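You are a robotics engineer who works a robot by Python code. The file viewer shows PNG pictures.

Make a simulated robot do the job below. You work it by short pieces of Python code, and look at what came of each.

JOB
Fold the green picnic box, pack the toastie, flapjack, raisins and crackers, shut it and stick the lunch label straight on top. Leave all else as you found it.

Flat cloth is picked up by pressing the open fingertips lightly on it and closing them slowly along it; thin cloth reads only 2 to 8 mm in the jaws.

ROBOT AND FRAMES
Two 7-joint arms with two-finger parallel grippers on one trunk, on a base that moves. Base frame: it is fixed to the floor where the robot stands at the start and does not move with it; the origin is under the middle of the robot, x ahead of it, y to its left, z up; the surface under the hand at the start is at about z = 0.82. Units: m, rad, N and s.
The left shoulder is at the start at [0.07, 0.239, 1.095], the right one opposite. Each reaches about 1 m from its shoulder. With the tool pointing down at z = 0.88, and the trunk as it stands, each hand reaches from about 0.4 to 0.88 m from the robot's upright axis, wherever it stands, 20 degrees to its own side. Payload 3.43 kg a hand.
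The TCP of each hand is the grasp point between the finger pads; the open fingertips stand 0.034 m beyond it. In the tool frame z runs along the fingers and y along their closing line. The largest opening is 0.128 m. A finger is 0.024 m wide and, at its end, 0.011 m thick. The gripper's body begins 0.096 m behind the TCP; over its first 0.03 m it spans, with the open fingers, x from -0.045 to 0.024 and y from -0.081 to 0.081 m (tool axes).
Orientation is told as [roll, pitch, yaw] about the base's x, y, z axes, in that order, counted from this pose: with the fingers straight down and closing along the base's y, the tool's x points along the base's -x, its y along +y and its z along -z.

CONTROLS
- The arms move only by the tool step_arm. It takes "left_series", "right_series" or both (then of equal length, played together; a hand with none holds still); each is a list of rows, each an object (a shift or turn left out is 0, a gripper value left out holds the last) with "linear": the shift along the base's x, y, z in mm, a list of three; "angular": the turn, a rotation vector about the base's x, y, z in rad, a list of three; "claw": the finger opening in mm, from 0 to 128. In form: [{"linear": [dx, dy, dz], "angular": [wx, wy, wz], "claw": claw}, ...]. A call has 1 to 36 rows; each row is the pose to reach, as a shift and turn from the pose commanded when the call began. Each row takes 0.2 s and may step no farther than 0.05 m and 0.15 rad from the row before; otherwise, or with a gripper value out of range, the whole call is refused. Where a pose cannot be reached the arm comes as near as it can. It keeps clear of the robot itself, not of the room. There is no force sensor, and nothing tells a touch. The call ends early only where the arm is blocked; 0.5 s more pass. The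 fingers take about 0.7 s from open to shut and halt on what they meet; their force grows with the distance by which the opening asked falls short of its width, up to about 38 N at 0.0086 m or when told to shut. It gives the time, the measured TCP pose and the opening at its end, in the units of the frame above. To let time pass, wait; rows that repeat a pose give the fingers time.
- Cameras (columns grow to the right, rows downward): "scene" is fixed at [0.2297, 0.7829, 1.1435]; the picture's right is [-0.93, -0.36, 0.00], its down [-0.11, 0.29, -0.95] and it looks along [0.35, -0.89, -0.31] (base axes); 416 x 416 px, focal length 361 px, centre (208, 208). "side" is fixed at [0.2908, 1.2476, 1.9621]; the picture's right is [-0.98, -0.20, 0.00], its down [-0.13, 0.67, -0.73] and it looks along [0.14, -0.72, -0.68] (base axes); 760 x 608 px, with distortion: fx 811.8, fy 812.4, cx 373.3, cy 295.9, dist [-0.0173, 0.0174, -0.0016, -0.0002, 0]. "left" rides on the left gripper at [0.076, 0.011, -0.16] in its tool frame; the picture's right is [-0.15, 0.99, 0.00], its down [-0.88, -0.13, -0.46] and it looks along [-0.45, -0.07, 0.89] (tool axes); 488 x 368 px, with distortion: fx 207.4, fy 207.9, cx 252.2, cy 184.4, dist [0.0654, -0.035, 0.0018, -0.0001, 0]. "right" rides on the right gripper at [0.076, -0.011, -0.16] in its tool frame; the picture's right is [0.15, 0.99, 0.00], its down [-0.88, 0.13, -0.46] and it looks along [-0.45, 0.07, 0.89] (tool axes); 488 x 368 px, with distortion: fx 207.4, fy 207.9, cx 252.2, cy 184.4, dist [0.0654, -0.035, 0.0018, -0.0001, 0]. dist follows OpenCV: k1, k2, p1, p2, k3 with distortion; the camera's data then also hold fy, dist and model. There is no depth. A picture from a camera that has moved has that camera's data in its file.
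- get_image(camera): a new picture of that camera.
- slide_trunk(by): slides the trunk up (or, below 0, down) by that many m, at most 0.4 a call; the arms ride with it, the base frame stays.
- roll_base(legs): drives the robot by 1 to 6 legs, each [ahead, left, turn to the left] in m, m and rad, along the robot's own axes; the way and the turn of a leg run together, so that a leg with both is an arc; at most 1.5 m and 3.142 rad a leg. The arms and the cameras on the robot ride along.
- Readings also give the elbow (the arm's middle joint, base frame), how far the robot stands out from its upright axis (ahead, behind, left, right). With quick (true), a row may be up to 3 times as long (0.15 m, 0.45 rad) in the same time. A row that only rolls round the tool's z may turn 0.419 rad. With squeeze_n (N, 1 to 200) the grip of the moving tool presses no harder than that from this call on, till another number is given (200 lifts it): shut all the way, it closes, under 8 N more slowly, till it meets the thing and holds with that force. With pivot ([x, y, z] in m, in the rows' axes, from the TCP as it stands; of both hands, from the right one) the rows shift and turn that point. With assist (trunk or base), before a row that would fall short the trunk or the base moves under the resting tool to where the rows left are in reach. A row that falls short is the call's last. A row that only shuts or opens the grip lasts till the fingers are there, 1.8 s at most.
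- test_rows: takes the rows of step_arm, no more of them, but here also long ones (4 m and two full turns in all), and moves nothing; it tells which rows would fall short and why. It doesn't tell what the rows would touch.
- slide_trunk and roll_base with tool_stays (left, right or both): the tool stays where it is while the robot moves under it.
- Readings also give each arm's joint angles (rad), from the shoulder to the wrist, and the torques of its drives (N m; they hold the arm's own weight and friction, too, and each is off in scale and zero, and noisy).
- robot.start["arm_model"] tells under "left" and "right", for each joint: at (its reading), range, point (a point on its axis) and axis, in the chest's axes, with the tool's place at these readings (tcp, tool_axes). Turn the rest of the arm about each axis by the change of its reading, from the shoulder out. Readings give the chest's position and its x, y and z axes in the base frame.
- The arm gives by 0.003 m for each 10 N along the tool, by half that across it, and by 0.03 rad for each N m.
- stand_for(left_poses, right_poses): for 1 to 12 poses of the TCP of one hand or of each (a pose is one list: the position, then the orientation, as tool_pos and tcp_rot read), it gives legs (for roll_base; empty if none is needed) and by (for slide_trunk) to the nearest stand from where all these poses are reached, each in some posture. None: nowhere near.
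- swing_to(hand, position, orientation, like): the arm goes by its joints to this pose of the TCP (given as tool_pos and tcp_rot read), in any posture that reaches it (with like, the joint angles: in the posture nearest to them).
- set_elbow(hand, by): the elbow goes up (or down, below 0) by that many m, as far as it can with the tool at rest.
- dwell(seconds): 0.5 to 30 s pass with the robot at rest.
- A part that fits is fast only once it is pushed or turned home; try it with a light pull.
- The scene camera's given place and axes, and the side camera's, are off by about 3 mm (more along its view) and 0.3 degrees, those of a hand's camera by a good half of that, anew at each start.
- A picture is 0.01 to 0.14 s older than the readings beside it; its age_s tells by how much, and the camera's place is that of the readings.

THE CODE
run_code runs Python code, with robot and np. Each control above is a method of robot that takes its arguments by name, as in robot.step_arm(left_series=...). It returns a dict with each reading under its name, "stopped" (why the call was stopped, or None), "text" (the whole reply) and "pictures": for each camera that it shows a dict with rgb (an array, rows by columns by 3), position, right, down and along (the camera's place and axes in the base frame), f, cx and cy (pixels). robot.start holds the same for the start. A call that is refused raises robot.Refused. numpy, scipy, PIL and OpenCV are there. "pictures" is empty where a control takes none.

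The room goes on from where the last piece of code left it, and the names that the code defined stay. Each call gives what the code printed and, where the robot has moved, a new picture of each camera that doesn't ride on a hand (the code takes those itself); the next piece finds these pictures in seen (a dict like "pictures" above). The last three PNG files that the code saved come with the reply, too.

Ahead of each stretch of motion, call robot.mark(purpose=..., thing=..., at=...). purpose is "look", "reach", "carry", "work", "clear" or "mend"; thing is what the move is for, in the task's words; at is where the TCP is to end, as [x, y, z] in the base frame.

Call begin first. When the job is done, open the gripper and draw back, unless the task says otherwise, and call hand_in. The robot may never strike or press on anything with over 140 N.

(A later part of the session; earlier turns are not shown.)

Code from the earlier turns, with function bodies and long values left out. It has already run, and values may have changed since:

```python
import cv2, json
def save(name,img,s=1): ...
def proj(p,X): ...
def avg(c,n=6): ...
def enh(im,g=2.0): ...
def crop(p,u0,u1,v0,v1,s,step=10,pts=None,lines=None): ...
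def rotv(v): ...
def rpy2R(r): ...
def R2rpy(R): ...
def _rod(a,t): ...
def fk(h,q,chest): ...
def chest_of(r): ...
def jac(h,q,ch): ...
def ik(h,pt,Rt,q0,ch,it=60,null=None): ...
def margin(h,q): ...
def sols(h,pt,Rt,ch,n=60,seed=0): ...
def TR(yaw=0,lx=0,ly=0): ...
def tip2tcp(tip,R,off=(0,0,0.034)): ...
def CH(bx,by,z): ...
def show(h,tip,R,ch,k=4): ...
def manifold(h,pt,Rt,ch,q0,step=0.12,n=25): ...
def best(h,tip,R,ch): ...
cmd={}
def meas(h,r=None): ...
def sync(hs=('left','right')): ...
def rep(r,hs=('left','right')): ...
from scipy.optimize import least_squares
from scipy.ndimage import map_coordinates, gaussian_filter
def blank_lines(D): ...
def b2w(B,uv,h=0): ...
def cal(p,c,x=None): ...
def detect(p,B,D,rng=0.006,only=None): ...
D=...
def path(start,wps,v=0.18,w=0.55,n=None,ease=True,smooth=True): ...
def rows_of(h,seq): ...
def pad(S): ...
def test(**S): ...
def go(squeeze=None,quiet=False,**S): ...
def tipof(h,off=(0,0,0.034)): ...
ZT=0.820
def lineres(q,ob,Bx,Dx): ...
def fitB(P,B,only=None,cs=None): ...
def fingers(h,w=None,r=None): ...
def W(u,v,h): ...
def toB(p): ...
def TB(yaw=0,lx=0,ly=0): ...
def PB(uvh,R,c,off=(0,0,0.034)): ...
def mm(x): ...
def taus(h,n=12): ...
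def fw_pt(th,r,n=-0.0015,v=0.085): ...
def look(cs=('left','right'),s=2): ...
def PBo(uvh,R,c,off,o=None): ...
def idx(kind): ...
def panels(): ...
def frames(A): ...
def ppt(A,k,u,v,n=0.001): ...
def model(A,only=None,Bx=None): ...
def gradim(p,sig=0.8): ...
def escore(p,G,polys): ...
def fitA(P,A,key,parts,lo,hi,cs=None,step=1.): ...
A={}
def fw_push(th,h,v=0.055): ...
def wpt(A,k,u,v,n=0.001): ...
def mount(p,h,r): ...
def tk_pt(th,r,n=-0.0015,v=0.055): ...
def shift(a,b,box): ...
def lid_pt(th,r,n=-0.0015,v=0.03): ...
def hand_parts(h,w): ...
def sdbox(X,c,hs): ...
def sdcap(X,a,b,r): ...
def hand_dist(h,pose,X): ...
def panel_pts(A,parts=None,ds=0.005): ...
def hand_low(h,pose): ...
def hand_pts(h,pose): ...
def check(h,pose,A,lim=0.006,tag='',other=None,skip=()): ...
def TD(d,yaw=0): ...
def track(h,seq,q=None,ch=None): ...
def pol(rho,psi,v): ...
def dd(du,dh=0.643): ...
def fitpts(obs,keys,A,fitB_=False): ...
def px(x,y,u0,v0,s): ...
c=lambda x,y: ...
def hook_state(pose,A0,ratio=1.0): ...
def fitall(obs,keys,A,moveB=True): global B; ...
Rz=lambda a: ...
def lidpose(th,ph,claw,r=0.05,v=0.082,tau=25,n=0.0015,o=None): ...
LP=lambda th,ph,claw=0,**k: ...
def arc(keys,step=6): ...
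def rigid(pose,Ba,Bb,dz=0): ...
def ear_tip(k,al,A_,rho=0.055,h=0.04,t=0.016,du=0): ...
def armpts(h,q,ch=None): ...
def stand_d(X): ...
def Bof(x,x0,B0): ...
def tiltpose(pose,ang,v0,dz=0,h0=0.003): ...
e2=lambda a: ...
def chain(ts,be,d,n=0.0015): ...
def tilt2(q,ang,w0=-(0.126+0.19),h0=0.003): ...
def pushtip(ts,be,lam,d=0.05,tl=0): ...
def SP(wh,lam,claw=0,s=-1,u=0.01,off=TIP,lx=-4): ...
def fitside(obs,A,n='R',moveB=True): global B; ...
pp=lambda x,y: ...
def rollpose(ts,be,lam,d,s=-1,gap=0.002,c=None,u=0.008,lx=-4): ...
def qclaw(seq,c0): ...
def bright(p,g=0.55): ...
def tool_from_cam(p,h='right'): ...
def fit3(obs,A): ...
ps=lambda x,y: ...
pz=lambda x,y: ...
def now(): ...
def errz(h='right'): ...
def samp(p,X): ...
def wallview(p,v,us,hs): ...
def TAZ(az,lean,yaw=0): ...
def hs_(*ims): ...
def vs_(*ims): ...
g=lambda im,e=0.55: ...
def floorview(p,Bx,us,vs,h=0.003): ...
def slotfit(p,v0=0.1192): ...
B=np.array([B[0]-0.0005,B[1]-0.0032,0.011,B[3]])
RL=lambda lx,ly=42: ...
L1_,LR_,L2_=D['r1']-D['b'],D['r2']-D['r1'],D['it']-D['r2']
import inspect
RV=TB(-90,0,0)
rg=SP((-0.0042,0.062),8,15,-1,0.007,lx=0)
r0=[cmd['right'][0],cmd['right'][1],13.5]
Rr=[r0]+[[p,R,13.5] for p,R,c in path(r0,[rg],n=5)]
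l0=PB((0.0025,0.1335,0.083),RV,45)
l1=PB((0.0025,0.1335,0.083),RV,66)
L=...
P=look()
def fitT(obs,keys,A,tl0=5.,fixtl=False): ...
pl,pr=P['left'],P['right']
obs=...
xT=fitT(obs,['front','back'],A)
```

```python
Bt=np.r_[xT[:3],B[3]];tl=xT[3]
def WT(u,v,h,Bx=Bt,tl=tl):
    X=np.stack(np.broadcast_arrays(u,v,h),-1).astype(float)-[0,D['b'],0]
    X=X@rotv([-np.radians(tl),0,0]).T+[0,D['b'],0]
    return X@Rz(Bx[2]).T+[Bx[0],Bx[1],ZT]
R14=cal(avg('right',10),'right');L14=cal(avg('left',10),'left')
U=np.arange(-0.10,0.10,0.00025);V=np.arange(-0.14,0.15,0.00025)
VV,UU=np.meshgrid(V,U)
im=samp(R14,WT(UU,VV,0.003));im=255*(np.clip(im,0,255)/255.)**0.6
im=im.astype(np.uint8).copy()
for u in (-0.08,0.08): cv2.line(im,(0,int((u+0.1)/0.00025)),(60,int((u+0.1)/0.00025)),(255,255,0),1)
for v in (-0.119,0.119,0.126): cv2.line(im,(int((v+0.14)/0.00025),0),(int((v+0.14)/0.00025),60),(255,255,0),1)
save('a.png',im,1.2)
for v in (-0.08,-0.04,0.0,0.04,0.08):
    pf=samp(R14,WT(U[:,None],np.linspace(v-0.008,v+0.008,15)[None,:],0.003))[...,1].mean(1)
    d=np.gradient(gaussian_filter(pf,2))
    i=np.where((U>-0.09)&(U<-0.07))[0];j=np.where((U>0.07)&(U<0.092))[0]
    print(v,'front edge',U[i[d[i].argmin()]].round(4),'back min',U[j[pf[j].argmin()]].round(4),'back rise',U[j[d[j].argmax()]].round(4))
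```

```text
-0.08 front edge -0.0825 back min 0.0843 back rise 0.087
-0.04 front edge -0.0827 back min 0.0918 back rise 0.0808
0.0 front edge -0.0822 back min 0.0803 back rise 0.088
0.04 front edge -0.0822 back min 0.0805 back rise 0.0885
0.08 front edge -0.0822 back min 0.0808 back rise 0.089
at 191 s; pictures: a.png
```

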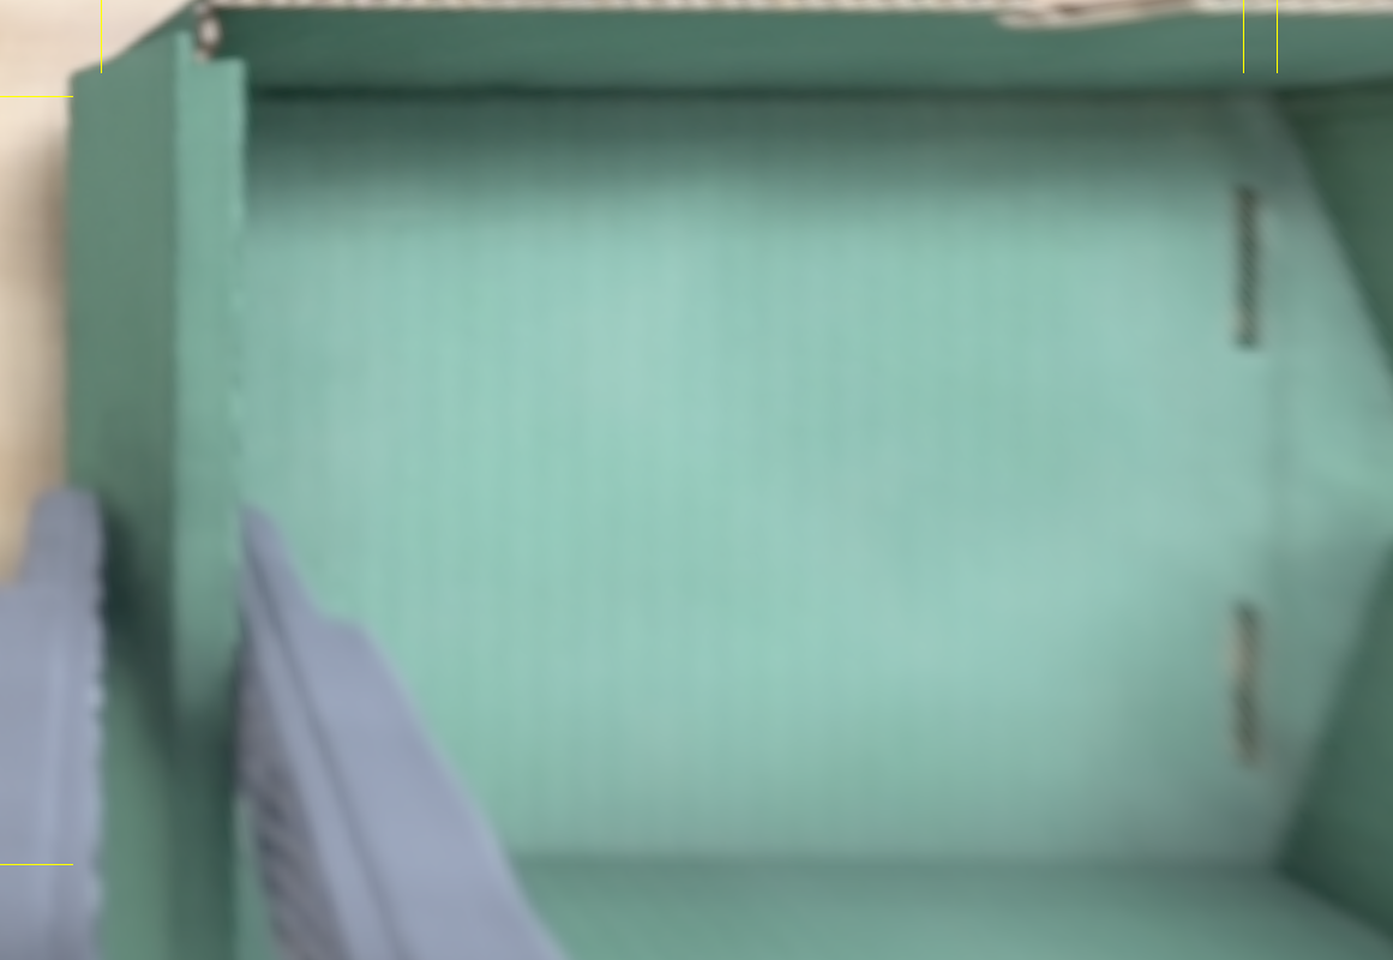

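```python
B=Bt.copy();RV=TB(-90,0,0)
rg=SP((-0.0048,0.0335),3,13.5,-1,0.007,lx=0)
Rr=path(cmd['right'],[rg],n=6)
l0=PB((0.002,0.137,0.084),RV,46);l1=PB((0.002,0.1335,0.084),RV,66)
L=[[cmd['left'][0]+[0,0,0.007],cmd['left'][1],46],l0,l0,PB((0.002,0.135,0.084),RV,66),l1,l1,PB((0.002,0.1335,0.079),RV,66),PB((0.002,0.1335,0.0765),RV,66),PB((0.002,0.1333,0.0748),RV,61),PB((0.002,0.133,0.073),RV,56),PB((0.002,0.1328,0.0715),RV,51),PB((0.002,0.1325,0.0702),RV,46)]
L.append(L[-1])
robot.mark(purpose='mend',thing='picnic box, set flat and walls upright',at=rg[0].tolist())
r=go(left=L,right=Rr)
P=look()
print('tips',toB(tipof('left')),toB(tipof('right')),slotfit(P['right']))
save('b.png',crop(P['left'],140,360,70,240,6,step=10,lines=model(A,['front','back','efL','ebL','base'])),1)
save('c.png',np.hstack([crop(P['side'],370,450,310,400,8,step=10),crop(P['right'],220,340,20,140,6,step=10)]),1)
```

```text
left [0.4708, 0.4311, 0.929] open 45.4 err mm [-1.4  0.5  4.8] rot [-0.003 -0.003  0.004] 
    q [ 0.77  0.94 -1.08  2.2   1.1  -1.67 -0.4 ] elbow [0.294 0.721 1.145] tau [17.32  9.65  4.41  0.65 -0.37 -0.47 -0.12]
right [0.4881, 0.1755, 0.8882] open 13.7 err mm [-0.7 -0.1  0.7] rot [ 0.003 -0.002  0.002] 
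    q [ 0.9   0.26 -1.33  1.87  0.95 -1.72  1.42] elbow [ 0.425 -0.171  1.071] tau [27.35 -0.05  8.04  4.64 -0.03  0.15  0.34]
  t 193.4 base [0.0189, 0.1555, 0.005] chest [0.0222, 0.1541, 1.333]
tips [0.001 0.133 0.075] [ 0.006 -0.121  0.034] [[ 0.04   0.12 ]
 [-0.04   0.119]]
at 193 s; pictures: scene, side, a.png, b.png, c.png
```

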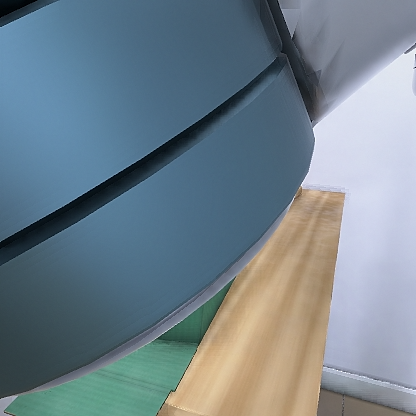

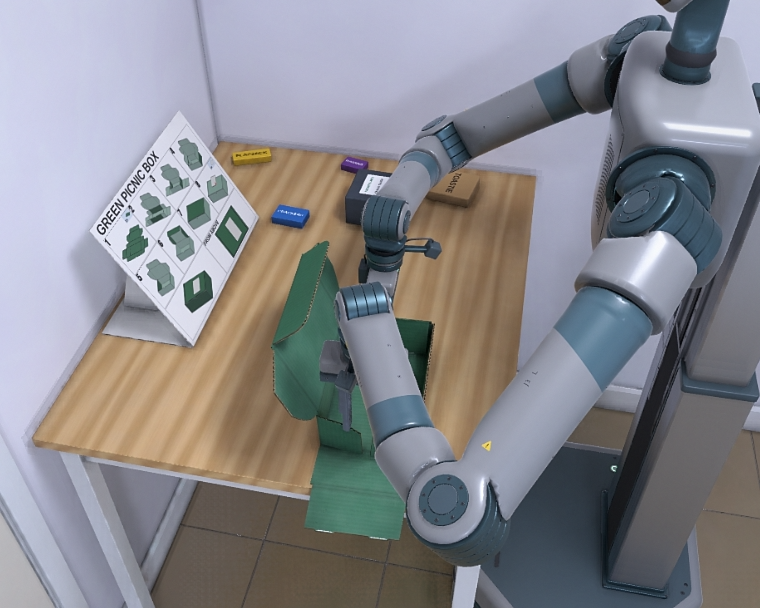

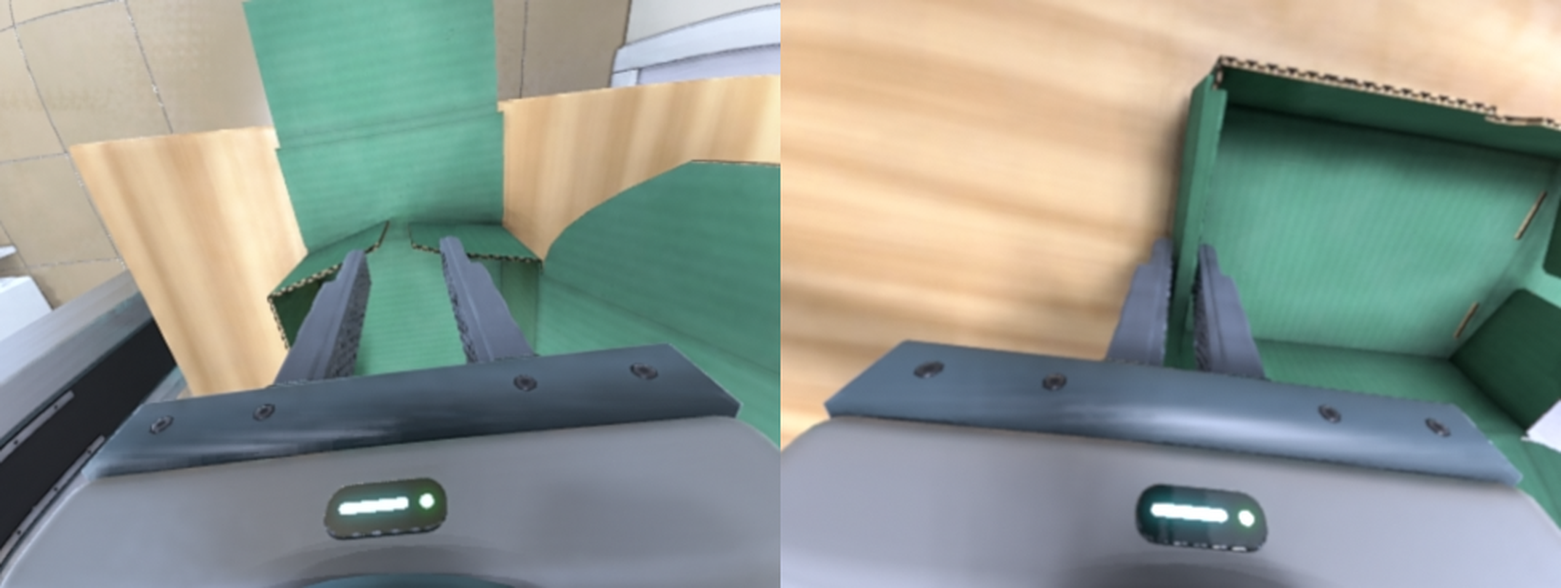

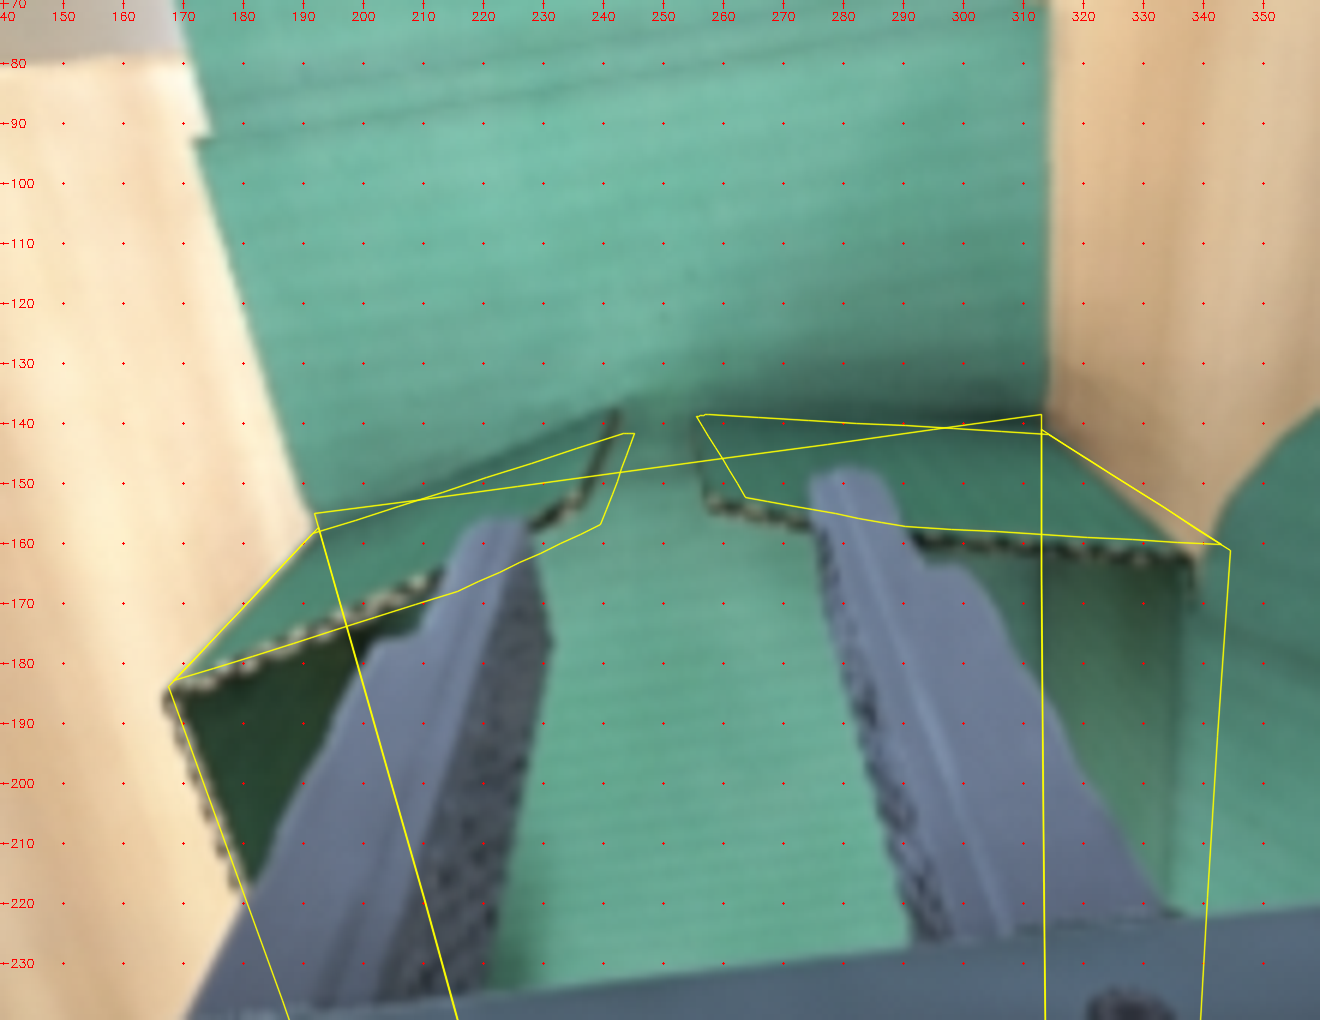

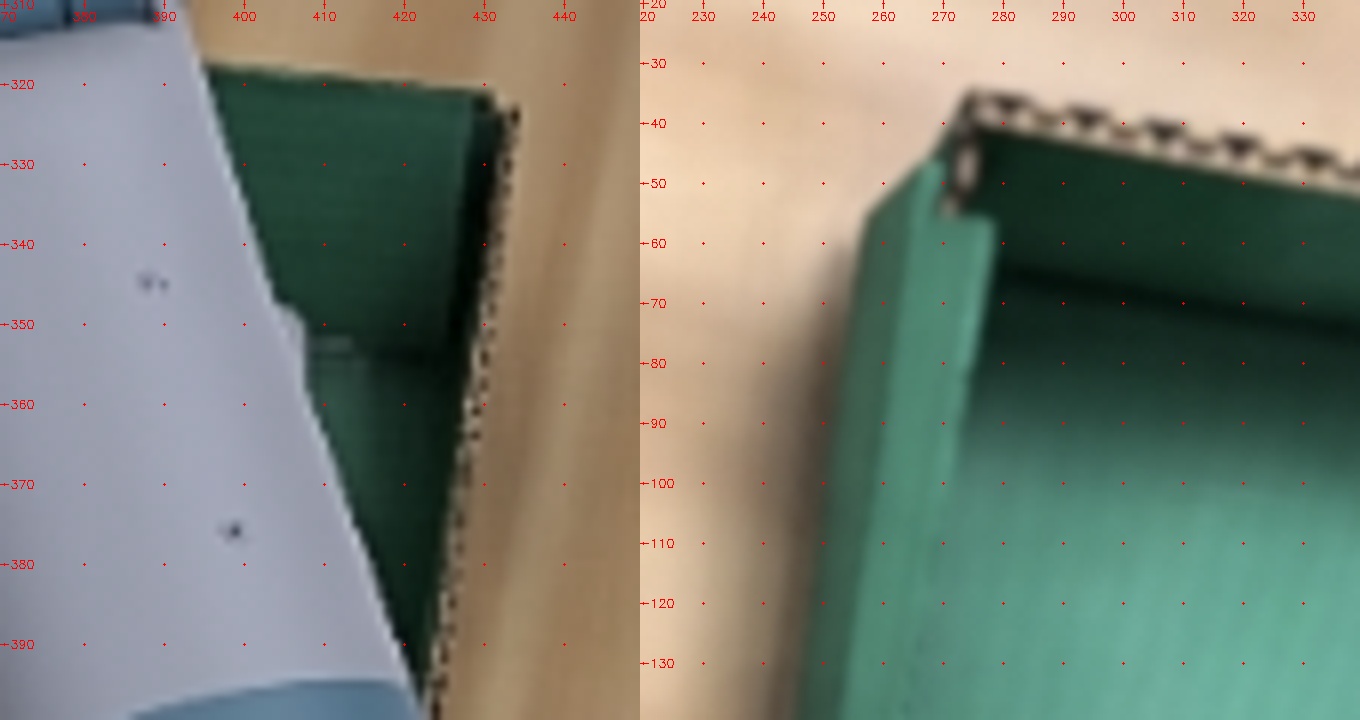

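```python
RVf=TB(-90,-4,0)
L=[PB((0.002,0.1325,0.0694),TB(-90,-2,0),46),PB((0.002,0.1325,0.0687),RVf,46),PB((0.002,0.1323,0.0677),RVf,42),PB((0.002,0.132,0.0667),RVf,38)]
L.append(L[-1])
R_=L[-1][1];print('front/back tips z',(R_@np.array([0,0.025,0])).round(4))
robot.mark(purpose='work',thing='front wall of the picnic box',at=L[-1][0].tolist())
r=go(left=L)
P=look();pl,pr=P['left'],P['right']
print('tips',toB(tipof('left')),toB(tipof('right')),slotfit(P['right']))
save('b.png',crop(P['left'],140,360,70,240,6,step=10,lines=model(A,['front','back','base'])),1)
save('c.png',np.hstack([crop(P['side'],370,450,310,400,8,step=10),crop(P['right'],220,340,20,140,6,step=10)]),1)
```

```text
front/back tips z [0.025 0.001 0.002]
left [0.4685, 0.4303, 0.9272] open 37.7 err mm [-1.3  0.3  6.6] rot [-0.003 -0.006  0.003] 
    q [ 0.74  0.96 -1.08  2.25  1.02 -1.64 -0.38] elbow [0.285 0.728 1.145] tau [12.09 10.17  3.27  1.27  0.12 -0.53 -0.11]
right [0.4882, 0.1756, 0.8879] open 13.7 err mm [-0.6  0.   0.4] rot [ 0.003 -0.002  0.002] 
    q [ 0.9   0.26 -1.33  1.87  0.95 -1.72  1.42] elbow [ 0.425 -0.171  1.071] tau [28.2   0.51  8.69  5.62 -0.08  0.12  0.24]
  t 194.5 base [0.019, 0.1555, 0.004] chest [0.0237, 0.1542, 1.3333]
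tips [0.001 0.132 0.073] [ 0.006 -0.121  0.034] [[ 0.039  0.12 ]
 [-0.037  0.119]]
at 195 s; pictures: scene, side, a.png, b.png, c.png
```

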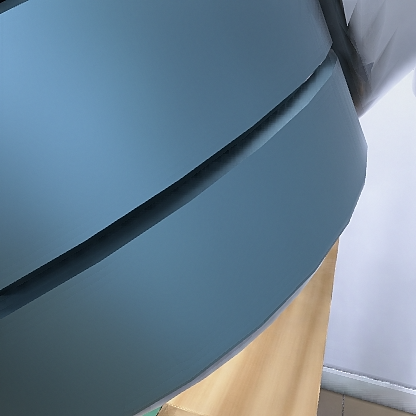

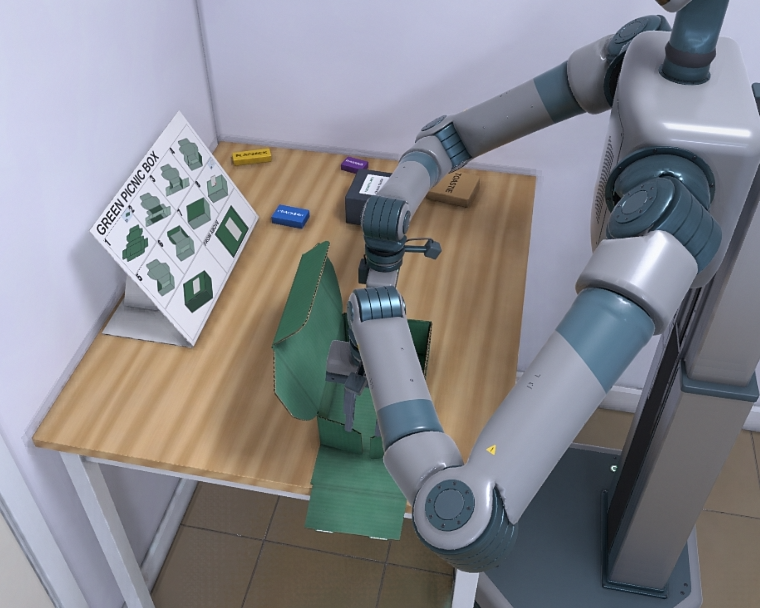

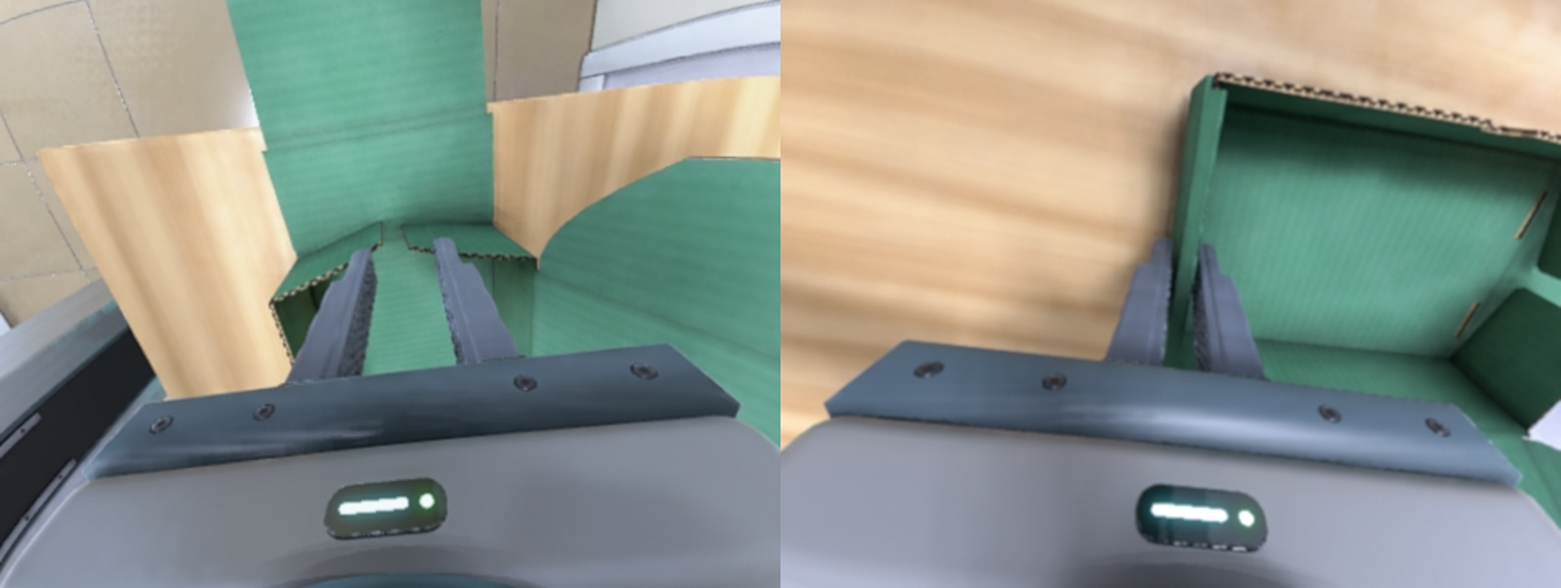

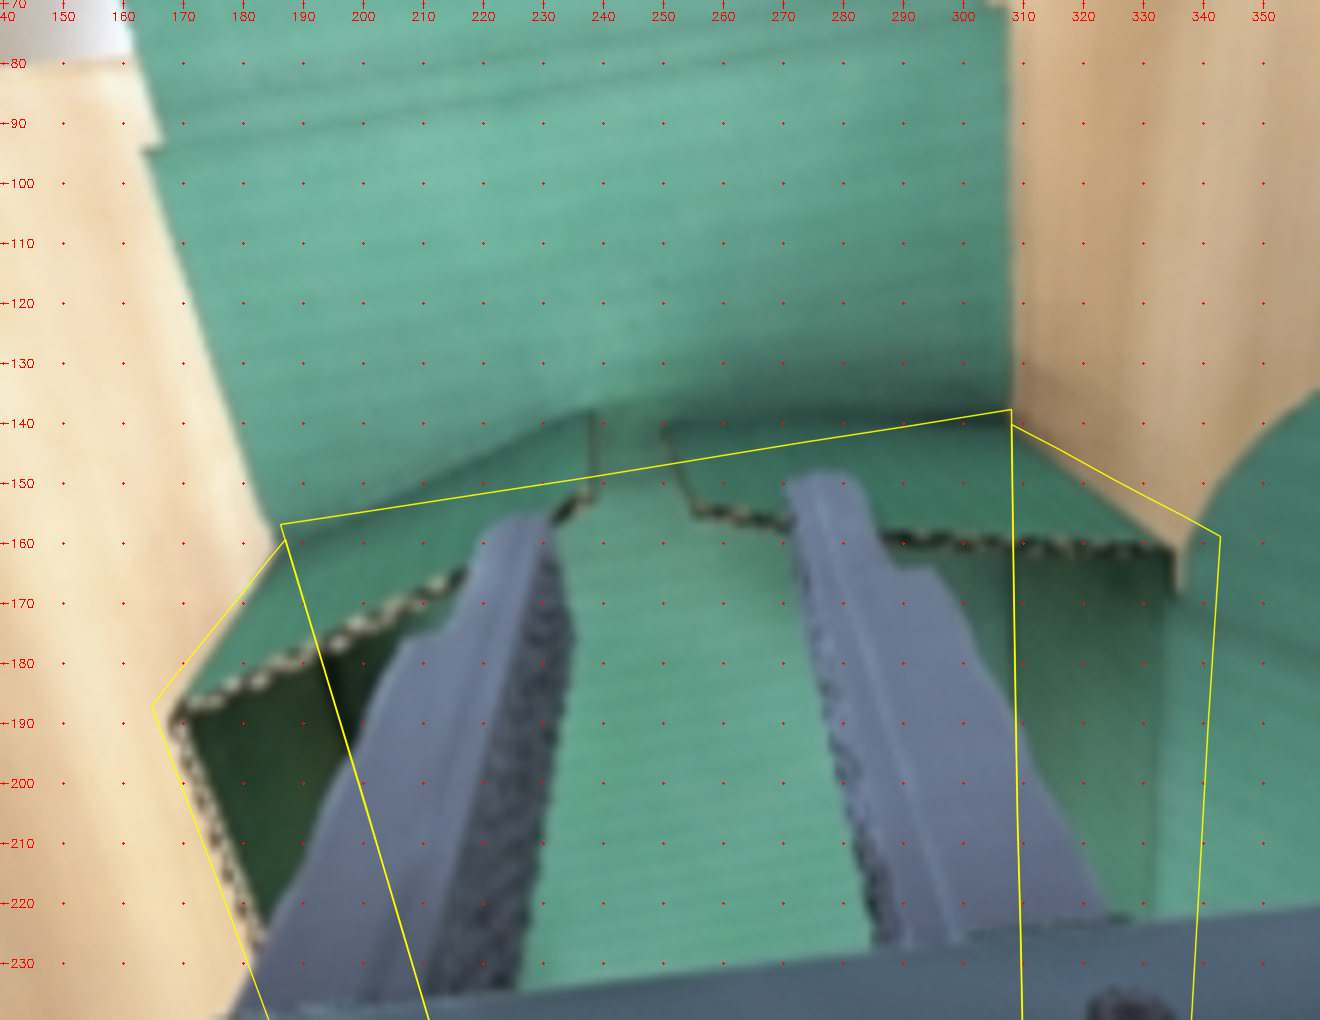

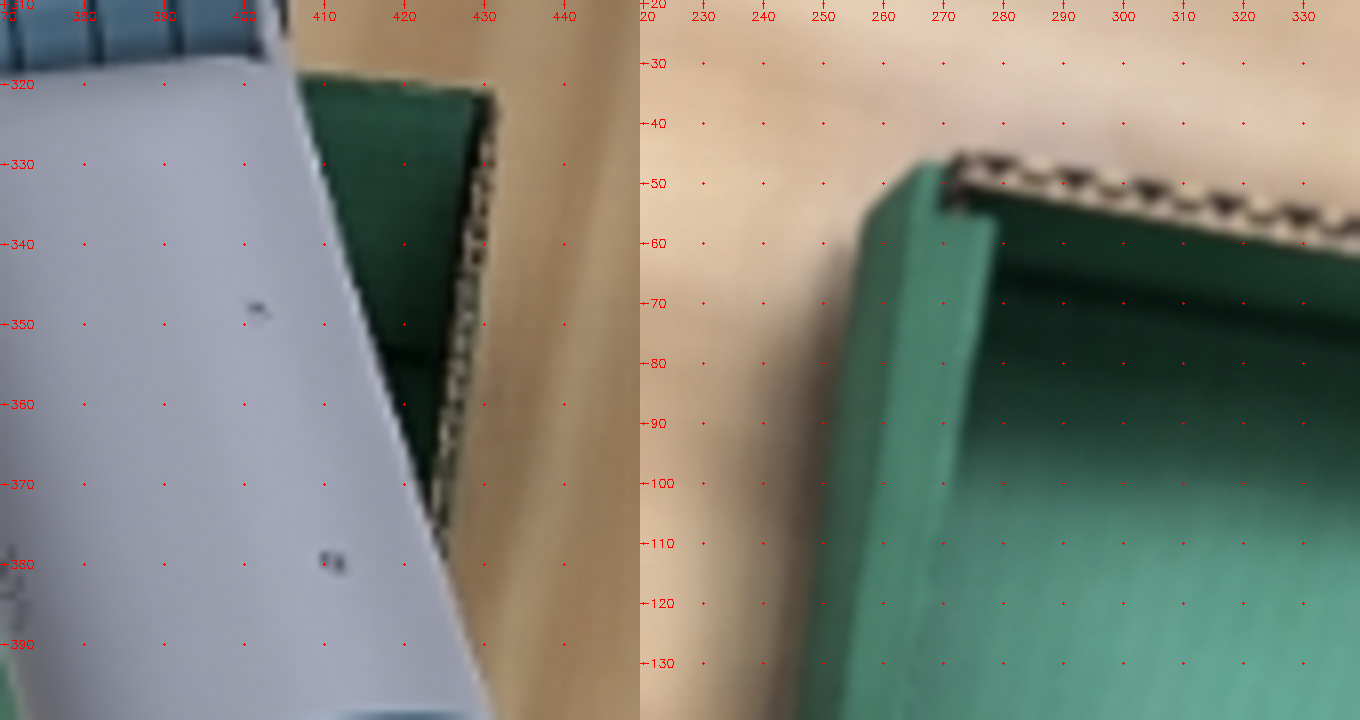

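```python
A.update(front=89.5,back=88)
RW=lambda v,h,lam,c:SP((-v-D['b'],h),lam,c,-1,0.007,lx=0)
Rr=[RW(-0.1212,0.032,3,9.5),RW(-0.1216,0.029,2.6,4.5),RW(-0.1218,0.026,2.3,4.5),RW(-0.122,0.023,2,4.5),RW(-0.122,0.020,1.7,4.5),RW(-0.1222,0.017,1.4,4.5),RW(-0.1222,0.014,1.0,4.5)]
Rr.append(Rr[-1])
robot.mark(purpose='work',thing='right side wall tabs of the picnic box',at=Rr[-1][0].tolist())
r=go(right=Rr)
P2=look();pl,pr=P2['left'],P2['right']
print('tips',toB(tipof('left')),toB(tipof('right')),slotfit(pr))
save('c.png',np.hstack([crop(P['side'],390,450,310,370,10,step=10),crop(P2['side'],390,450,310,370,10,step=10),crop(pr,220,340,20,140,5,step=10)]),1)
```

```text
left [0.468, 0.4305, 0.9271] open 37.7 err mm [-1.8  0.5  6.5] rot [ 0.    -0.007  0.002] 
    q [ 0.74  0.96 -1.08  2.25  1.02 -1.64 -0.38] elbow [0.285 0.728 1.145] tau [11.61  8.94  2.55  1.25  0.57 -0.64 -0.18]
right [0.49, 0.1762, 0.8774] open 8.9 err mm [1.2 0.4 9.4] rot [-0.015 -0.001  0.007] 
    q [ 0.9   0.23 -1.36  1.82  0.94 -1.74  1.41] elbow [ 0.427 -0.153  1.073] tau [16.7   1.54  4.05 -1.17 -0.37  1.57  0.34]
  t 196.4 base [0.019, 0.1554, 0.004] chest [0.0212, 0.1526, 1.3317]
tips [0.    0.133 0.073] [ 0.008 -0.122  0.023] [[ 0.039  0.118]
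 [-0.032  0.117]]
at 196 s; pictures: scene, side, a.png, c.png
```

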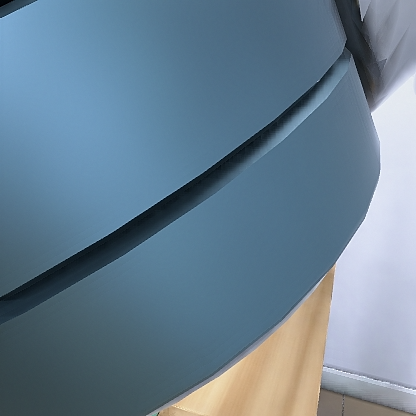

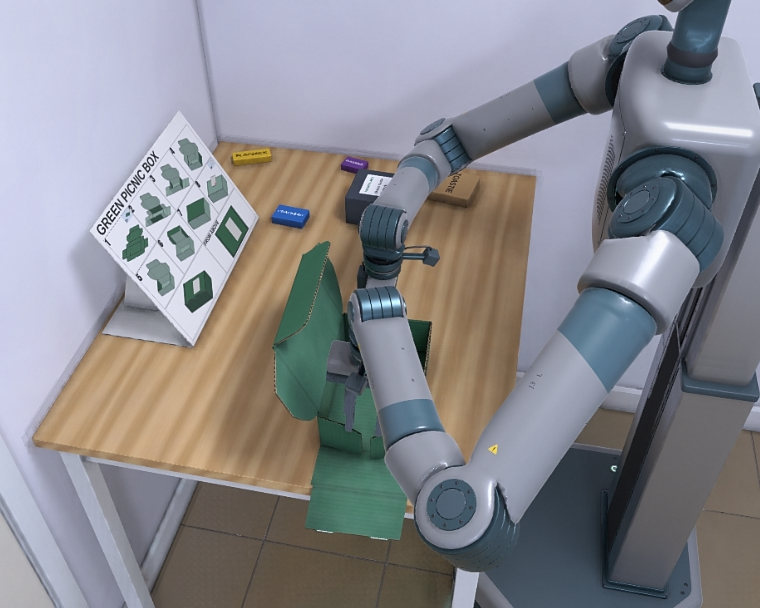

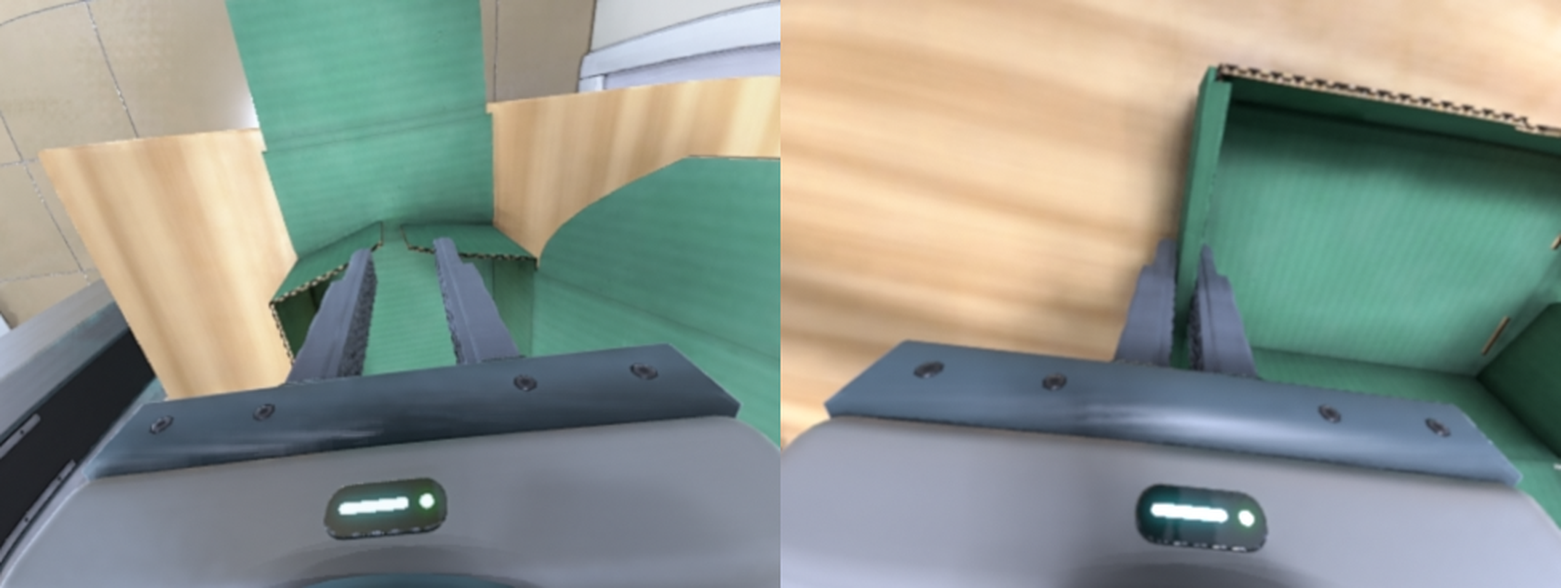

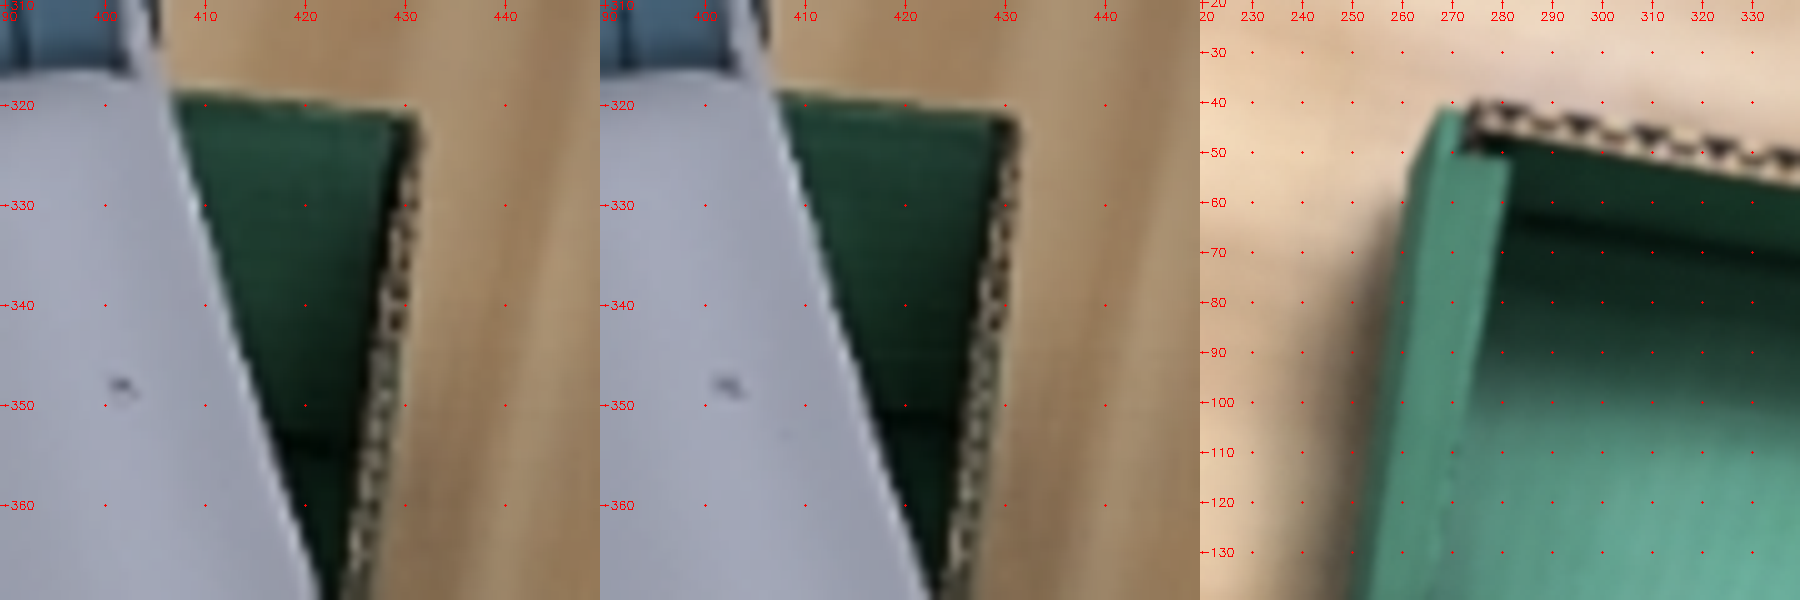

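```python
RV=TB(-90,0,0)
def earsweep(ph,r=0.055,h=0.052,uc=0.002):
    p=np.radians(ph);ub=0.082-r*np.sin(p)+0.0015*np.cos(p);vs=0.1227+r*np.cos(p)+0.0015*np.sin(p)
    return PB((uc,vs+0.012-0.0005,h),RV,2000*(ub-0.011))
sw=[earsweep(p) for p in (90,105,120,135,148,159,167,171.5)]
print([(round(s[2],1),toB(s[0]).round(3).tolist()) for s in sw])
L=path(cmd['left'],[PB((0.002,0.134,0.079),RV,38),PB((0.002,0.155,0.080),RV,34),PB((0.002,0.162,0.066),RV,32),PB((0.002,0.156,0.053),RV,32)],v=0.07,ease=False)+[PB((0.002,0.146,0.052),RV,32)]+sw
L=qclaw(L,38)
Lret=path(L[-1],[PB((0.002,0.083,0.066),RV,108),PB((0.002,0.095,0.09),RV,80)],v=0.09)
print(len(L),[round(x[2],1) for x in L])
for p in (sw[-1],sw[4],Lret[-1]): check('left',p,A,lim=0.02,other=cmd['right'],skip=('efL','ebL'))
test(left=L+Lret)
# the left roll, mirrored from the right one
lift=[SP(pushtip(ts,be,47),47,0,1) for ts,be in ((0,0),(5,5),(11,11),(17,17),(24,24),(31,31),(38,37),(45,43))]
print([toB(tip2tcp(p,R,(0,0,-.034))).round(3).tolist() for p,R,c in lift])
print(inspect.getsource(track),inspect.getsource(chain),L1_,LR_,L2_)
```

```text
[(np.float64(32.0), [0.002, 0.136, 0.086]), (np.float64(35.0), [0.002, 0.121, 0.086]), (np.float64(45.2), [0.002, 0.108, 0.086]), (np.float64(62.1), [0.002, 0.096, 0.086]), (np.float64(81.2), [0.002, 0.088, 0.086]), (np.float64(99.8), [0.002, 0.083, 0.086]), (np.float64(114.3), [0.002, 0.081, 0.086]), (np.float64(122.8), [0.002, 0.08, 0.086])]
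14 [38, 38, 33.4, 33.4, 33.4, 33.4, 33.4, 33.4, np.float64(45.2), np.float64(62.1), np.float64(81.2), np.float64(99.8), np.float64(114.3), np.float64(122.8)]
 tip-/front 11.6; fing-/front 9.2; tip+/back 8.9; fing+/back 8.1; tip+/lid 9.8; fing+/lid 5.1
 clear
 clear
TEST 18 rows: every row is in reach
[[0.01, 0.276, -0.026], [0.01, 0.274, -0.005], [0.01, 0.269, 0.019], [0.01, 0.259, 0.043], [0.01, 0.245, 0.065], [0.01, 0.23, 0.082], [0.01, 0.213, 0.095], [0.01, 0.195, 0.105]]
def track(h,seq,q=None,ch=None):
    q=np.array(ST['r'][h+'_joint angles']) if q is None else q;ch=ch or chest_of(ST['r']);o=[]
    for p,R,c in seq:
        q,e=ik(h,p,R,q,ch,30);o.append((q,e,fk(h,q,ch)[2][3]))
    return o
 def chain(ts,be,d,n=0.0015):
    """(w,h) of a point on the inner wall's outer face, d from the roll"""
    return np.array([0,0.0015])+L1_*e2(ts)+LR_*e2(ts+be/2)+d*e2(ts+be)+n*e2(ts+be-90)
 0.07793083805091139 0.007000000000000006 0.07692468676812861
at 196 s; pictures: scene, side
```

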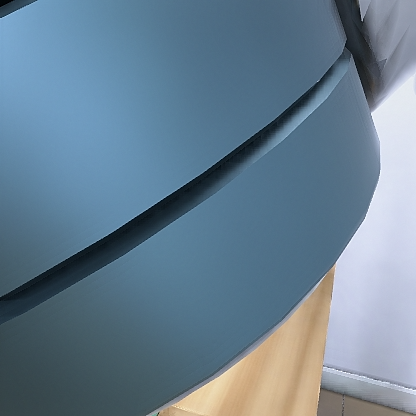

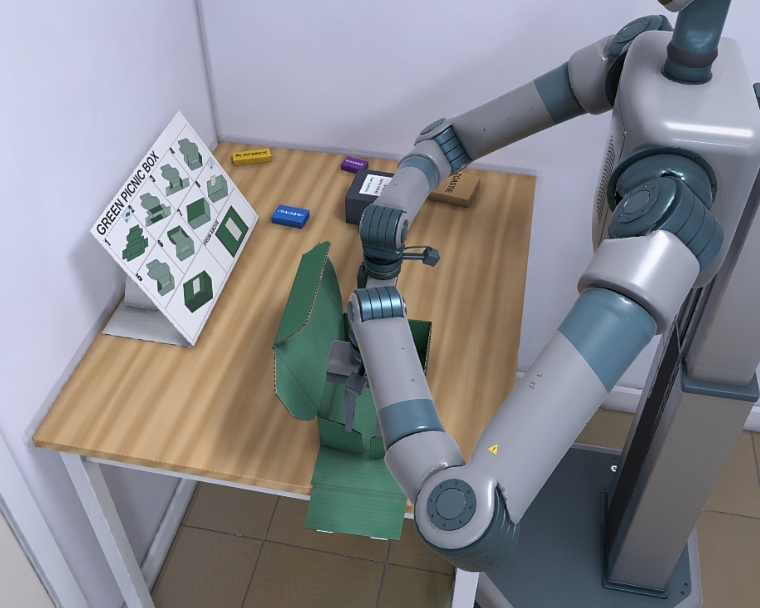

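```python
L=[PB((0.002,0.133,0.078),TB(-90,-2,0),38),PB((0.002,0.144,0.081),RV,38),PB((0.002,0.157,0.080),RV,33),PB((0.002,0.163,0.070),RV,33),PB((0.002,0.160,0.056),RV,33),PB((0.002,0.149,0.052),RV,33)]+qclaw(sw,33)
L+=[L[-1],PB((0.002,0.081,0.058),RV,112),PB((0.002,0.087,0.070),RV,85),PB((0.002,0.102,0.086),RV,55),PB((0.002,0.125,0.100),RV,30)]
Rr=[RW(-0.1222,0.0165,0.6,0),RW(-0.1222,0.0195,0.3,0)]
robot.mark(purpose='work',thing='left ears of the picnic box',at=sw[-1][0].tolist())
r=go(left=L,right=Rr)
P=look();pl,pr=P['left'],P['right']
for k in('efL','ebL'): fitA(P,A,k,[k],70,110,cs=('left','side'),step=0.5)
print('tips',toB(tipof('left')),toB(tipof('right')),slotfit(pr))
save('b.png',crop(P['left'],140,360,70,240,6,step=10,lines=model(A,['front','back','efL','ebL','base'])),1)
save('c.png',np.hstack([crop(P['side'],380,450,310,370,10,step=10),crop(pr,220,340,20,140,5,step=10)]),1)
```

```text
left [0.4702, 0.4217, 0.9568] open 30.0 err mm [-2.3 -1.4  2.8] rot [-0.003 -0.     0.001] 
    q [ 0.81  0.92 -1.05  2.23  1.15 -1.73 -0.37] elbow [0.306 0.718 1.153] tau [19.35  8.92  6.44  1.58 -0.1  -0.74 -0.12]
right [0.4899, 0.1756, 0.878] open 8.5 err mm [ 1.1 -0.6  4.5] rot [-0.008 -0.001  0.001] 
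    q [ 0.91  0.23 -1.37  1.82  0.94 -1.74  1.42] elbow [ 0.424 -0.155  1.077] tau [22.45 -1.16  5.97  2.48  0.1   0.16  0.15]
  t 200.8 base [0.019, 0.1555, 0.004] chest [0.023, 0.1531, 1.334]
efL 90.0 {'left': 89.5, 'side': 95.0}
ebL 90.0 {'left': 87.0, 'side': 90.0}
tips [-0.     0.124  0.103] [ 0.008 -0.123  0.024] [[ 0.037  0.119]
 [-0.031  0.118]]
at 201 s; pictures: scene, side, a.png, b.png, c.png
```

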